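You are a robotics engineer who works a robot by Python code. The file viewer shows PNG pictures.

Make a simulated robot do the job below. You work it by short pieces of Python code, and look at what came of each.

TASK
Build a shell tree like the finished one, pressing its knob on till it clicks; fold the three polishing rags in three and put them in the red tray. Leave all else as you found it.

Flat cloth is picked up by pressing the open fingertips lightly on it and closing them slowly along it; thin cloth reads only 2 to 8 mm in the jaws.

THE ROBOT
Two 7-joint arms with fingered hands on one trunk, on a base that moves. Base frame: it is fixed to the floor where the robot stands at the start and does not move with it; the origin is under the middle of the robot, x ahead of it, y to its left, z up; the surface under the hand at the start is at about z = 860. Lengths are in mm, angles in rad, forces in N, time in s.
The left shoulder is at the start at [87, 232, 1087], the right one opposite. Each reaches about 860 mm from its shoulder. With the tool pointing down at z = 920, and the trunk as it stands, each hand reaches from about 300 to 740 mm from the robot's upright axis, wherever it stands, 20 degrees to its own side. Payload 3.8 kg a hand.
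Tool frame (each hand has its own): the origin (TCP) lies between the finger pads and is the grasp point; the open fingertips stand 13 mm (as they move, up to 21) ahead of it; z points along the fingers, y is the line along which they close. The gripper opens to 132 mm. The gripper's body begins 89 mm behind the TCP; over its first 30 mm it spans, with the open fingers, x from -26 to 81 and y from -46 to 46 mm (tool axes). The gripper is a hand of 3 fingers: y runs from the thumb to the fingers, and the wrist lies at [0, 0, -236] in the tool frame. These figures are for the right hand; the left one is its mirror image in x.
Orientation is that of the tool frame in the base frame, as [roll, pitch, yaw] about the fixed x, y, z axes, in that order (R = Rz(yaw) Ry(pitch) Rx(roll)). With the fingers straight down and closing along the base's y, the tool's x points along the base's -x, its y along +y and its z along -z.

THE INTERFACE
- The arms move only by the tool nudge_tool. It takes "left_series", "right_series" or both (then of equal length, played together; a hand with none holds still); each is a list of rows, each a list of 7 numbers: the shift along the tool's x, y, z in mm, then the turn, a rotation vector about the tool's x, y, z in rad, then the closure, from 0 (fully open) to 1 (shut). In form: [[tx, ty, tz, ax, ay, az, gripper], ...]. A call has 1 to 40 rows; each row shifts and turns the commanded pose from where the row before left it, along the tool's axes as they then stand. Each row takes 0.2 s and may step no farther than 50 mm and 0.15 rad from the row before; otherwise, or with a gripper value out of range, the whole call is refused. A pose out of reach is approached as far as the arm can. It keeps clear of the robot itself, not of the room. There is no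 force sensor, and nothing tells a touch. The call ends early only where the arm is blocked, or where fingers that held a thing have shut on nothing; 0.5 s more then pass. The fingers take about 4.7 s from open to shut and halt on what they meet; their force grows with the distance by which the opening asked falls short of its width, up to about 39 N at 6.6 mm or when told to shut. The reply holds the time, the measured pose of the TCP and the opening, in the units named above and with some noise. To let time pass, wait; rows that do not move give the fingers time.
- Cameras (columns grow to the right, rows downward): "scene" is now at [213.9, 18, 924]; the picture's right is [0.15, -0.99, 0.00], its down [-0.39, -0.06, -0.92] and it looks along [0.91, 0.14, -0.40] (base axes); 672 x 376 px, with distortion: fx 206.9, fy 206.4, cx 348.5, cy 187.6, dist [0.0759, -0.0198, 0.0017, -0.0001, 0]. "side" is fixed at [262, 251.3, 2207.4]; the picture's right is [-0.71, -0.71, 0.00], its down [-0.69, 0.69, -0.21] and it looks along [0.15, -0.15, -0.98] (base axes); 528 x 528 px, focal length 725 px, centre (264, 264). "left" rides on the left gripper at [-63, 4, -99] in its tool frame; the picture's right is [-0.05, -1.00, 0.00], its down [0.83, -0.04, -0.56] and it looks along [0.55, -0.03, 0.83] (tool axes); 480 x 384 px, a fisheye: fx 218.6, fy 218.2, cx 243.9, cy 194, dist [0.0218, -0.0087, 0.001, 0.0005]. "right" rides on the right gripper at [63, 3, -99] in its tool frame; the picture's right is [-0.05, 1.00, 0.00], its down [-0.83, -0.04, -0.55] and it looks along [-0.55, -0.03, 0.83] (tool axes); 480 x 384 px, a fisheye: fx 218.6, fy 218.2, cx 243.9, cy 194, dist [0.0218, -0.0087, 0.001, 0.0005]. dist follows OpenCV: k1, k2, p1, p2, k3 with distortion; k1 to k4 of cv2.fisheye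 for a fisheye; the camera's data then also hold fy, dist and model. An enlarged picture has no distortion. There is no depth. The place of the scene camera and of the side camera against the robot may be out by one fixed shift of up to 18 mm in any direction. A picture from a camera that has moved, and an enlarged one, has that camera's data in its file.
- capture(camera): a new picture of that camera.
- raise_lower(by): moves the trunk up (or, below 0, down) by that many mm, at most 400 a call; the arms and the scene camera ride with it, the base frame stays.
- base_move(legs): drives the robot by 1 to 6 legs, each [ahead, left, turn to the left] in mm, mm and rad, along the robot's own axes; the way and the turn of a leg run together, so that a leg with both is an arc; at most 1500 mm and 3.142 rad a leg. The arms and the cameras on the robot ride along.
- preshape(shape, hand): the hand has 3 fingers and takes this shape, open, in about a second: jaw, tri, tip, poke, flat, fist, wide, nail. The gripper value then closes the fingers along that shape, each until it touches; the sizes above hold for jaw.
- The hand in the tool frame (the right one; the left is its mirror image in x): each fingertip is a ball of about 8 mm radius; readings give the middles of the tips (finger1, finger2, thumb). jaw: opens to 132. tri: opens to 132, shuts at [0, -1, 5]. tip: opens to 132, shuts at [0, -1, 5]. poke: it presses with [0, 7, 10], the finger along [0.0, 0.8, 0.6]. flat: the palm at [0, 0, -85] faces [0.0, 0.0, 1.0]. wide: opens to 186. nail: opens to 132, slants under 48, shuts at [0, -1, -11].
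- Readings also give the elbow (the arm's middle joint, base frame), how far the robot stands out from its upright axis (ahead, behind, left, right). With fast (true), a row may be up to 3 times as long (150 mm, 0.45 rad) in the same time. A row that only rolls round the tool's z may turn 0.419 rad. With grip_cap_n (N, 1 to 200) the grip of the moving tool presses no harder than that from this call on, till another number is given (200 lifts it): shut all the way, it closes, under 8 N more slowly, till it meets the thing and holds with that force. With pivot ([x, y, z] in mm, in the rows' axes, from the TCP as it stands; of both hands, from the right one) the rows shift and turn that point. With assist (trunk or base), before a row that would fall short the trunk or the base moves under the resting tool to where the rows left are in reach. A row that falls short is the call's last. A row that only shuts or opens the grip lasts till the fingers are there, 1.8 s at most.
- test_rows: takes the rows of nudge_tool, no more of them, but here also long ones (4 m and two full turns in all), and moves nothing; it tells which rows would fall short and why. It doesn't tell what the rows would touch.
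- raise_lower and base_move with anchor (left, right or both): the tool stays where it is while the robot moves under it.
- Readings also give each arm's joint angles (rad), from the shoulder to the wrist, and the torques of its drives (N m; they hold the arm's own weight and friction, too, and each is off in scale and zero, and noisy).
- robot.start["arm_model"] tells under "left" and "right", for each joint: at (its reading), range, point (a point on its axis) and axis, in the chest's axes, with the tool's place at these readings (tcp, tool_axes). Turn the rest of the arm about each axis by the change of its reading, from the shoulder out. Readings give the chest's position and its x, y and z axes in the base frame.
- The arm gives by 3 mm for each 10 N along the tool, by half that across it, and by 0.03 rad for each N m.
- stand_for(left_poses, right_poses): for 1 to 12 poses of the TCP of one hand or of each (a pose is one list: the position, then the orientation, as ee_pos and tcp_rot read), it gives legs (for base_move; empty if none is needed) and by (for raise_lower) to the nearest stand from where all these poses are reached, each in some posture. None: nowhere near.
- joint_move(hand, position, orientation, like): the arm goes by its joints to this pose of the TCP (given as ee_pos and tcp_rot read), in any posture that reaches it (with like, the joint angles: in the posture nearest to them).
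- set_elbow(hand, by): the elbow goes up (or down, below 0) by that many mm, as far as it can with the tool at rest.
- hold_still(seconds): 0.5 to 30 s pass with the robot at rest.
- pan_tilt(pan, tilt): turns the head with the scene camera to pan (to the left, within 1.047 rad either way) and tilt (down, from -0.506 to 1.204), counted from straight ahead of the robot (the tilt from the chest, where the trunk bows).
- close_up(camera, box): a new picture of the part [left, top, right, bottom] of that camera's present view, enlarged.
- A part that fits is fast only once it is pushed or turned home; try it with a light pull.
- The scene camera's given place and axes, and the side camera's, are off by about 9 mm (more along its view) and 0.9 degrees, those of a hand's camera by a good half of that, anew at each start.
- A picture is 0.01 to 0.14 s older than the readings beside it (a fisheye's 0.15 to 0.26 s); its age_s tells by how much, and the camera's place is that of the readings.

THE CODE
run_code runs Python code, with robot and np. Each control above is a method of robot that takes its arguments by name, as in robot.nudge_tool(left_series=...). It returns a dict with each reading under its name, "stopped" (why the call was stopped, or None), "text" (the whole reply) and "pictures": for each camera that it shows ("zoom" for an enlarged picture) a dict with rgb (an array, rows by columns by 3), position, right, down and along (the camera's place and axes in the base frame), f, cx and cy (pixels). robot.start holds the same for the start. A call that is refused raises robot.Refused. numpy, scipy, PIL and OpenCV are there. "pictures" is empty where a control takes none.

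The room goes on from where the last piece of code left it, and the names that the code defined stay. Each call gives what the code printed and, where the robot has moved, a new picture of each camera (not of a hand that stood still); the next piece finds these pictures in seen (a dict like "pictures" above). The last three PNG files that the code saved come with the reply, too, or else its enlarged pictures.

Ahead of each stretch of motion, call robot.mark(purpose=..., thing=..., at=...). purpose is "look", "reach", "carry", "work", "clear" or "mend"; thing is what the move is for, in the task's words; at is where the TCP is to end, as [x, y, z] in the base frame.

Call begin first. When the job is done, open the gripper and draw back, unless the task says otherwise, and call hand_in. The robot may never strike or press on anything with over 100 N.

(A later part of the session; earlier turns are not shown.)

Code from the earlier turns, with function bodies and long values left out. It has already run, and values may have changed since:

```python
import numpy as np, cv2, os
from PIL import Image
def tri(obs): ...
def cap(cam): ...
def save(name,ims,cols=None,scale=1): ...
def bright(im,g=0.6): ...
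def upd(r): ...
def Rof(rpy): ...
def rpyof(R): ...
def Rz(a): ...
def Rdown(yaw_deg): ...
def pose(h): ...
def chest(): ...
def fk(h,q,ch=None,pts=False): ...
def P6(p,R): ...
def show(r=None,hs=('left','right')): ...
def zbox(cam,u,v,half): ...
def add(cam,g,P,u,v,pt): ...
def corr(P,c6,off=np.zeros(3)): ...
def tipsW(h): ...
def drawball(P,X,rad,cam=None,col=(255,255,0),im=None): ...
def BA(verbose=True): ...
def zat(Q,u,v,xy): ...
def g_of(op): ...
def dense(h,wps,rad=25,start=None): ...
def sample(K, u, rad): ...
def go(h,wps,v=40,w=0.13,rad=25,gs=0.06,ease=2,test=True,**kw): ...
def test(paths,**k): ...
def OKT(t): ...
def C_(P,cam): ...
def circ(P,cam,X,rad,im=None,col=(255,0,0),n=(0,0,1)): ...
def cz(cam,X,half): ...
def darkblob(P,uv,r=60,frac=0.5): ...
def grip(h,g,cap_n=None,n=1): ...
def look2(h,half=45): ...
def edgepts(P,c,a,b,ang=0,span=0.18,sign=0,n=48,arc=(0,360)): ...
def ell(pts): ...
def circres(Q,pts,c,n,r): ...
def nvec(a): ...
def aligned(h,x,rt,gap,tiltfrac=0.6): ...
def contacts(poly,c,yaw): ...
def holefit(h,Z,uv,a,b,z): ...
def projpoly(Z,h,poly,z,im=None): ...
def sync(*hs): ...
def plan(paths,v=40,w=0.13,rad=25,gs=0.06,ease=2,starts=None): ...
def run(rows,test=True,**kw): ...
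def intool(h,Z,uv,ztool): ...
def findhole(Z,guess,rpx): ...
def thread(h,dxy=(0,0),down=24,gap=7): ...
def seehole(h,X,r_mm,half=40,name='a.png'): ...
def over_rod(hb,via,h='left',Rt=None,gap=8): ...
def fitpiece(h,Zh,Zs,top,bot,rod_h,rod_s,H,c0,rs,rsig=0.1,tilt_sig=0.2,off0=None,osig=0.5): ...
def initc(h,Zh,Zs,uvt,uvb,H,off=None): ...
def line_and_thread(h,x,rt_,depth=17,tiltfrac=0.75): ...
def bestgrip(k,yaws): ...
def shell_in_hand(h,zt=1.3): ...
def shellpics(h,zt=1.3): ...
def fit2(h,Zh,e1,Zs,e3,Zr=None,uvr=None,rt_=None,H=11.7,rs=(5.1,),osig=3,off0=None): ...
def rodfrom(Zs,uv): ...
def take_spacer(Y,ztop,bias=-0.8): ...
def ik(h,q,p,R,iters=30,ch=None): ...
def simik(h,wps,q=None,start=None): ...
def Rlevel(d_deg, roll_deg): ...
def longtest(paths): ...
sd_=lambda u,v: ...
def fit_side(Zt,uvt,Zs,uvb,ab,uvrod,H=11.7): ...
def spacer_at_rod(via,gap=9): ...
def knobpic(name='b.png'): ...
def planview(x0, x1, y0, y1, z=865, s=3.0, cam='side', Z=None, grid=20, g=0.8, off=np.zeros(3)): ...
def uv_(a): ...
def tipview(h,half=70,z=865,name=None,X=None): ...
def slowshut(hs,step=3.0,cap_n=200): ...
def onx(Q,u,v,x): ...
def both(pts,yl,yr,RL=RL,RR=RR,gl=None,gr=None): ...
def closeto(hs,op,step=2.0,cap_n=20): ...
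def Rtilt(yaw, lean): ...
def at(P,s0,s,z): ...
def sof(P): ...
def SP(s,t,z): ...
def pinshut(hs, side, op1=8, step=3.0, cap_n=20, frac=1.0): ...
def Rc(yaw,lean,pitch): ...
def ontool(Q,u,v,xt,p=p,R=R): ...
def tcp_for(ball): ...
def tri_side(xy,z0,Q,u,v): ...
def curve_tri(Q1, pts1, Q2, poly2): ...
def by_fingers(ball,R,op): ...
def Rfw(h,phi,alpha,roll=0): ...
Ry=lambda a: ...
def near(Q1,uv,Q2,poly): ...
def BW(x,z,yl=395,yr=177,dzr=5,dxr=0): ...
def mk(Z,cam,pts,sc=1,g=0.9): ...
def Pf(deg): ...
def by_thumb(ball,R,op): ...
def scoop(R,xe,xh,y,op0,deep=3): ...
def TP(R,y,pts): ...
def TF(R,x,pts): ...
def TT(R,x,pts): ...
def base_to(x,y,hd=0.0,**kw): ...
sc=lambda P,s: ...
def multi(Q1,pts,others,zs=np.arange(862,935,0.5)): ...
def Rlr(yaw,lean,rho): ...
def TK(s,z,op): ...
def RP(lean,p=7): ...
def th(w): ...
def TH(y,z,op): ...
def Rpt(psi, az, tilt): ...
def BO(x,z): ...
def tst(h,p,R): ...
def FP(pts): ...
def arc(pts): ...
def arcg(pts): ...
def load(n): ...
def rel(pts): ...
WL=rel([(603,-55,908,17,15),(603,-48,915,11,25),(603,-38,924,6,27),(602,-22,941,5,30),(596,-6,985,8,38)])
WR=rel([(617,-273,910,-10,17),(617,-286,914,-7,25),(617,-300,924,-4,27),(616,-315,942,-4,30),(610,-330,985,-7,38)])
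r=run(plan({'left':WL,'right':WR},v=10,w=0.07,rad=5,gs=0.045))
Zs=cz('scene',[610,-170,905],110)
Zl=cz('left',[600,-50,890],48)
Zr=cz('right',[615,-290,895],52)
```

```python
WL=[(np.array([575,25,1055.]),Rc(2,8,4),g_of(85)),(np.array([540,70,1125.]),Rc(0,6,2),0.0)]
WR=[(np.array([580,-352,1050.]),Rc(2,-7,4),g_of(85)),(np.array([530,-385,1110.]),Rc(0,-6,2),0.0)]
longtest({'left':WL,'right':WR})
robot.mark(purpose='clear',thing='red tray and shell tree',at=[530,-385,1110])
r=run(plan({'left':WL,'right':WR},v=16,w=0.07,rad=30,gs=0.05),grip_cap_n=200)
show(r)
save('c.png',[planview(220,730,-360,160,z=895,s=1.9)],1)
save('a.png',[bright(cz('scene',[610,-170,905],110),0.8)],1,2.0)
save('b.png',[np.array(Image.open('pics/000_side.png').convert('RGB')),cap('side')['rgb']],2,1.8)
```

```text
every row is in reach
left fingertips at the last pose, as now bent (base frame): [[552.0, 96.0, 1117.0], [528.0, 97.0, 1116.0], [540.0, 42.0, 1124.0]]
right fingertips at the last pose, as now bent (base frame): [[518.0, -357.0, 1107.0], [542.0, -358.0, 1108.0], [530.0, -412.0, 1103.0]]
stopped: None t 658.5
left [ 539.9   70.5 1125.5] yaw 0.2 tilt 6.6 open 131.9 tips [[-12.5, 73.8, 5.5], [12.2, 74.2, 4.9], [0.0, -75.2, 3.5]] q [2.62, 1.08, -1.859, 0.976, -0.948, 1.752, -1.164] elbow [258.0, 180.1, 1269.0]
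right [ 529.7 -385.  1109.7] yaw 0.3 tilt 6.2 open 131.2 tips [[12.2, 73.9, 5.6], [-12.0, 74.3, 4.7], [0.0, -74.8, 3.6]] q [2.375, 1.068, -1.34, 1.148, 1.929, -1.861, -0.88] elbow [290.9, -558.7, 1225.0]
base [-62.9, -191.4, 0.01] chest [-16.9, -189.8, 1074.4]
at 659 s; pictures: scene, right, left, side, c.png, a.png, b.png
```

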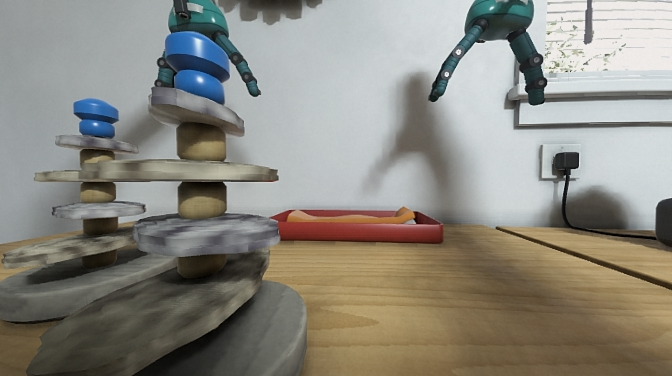

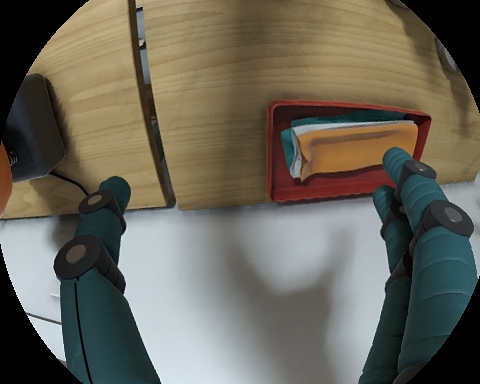

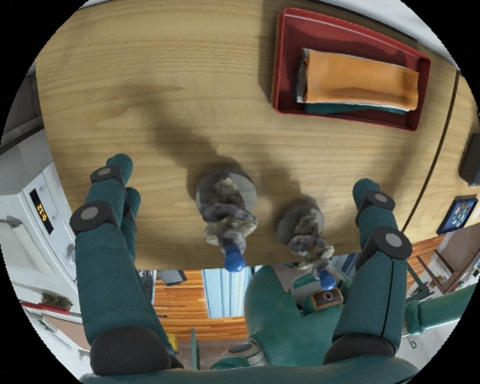

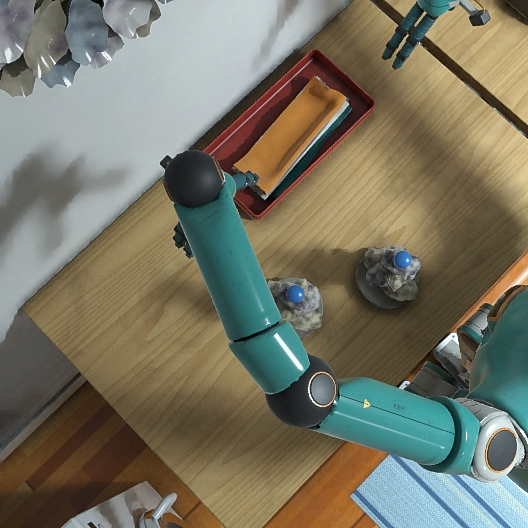

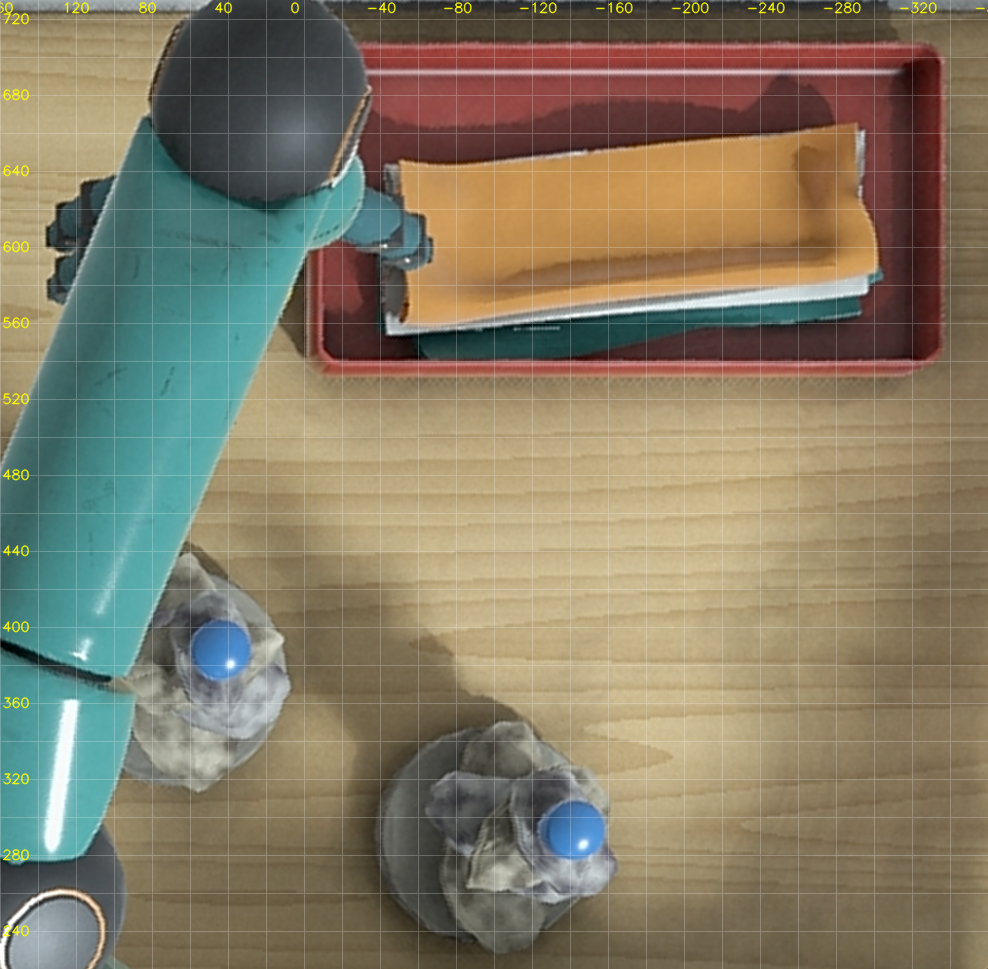

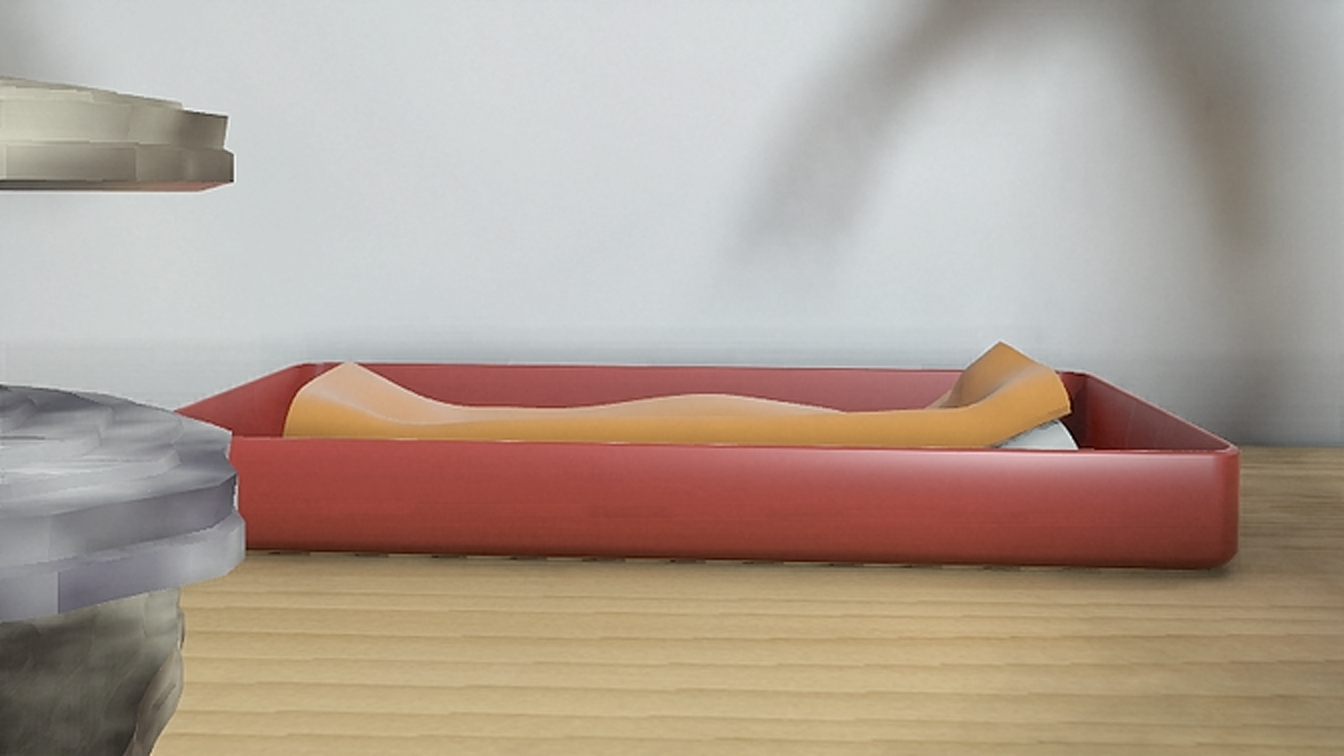

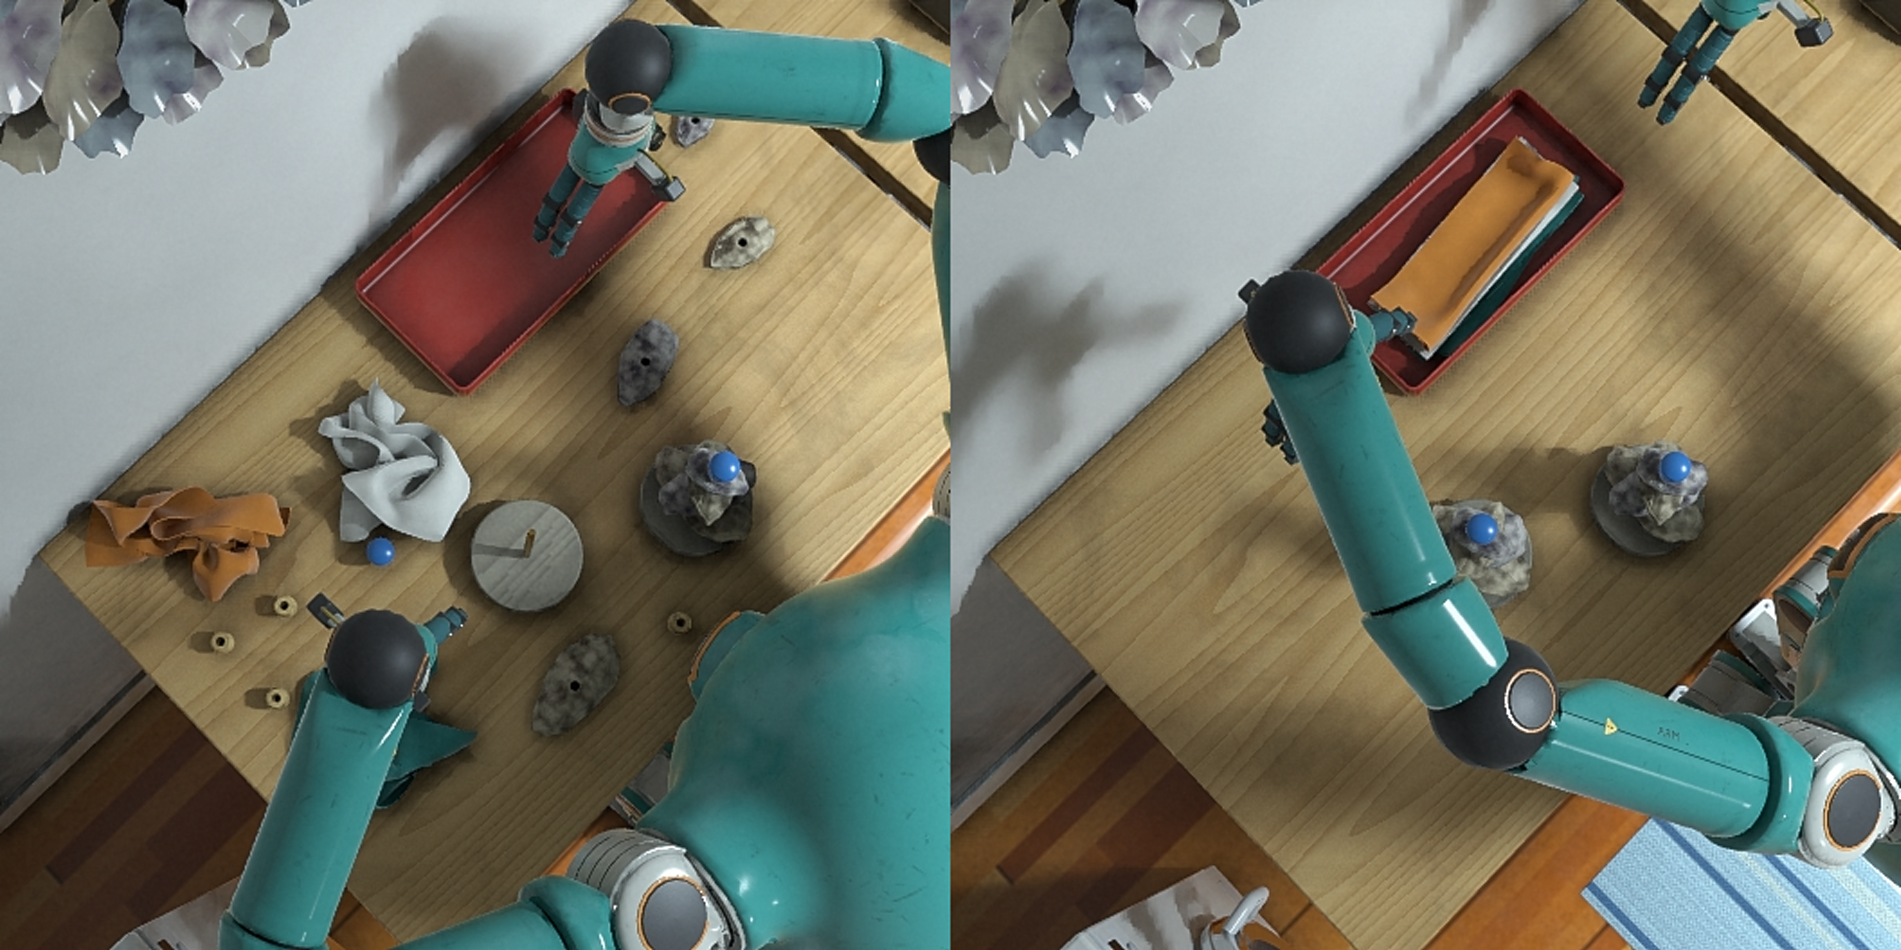

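Request:
hand_in()

```text
Handed in.
```

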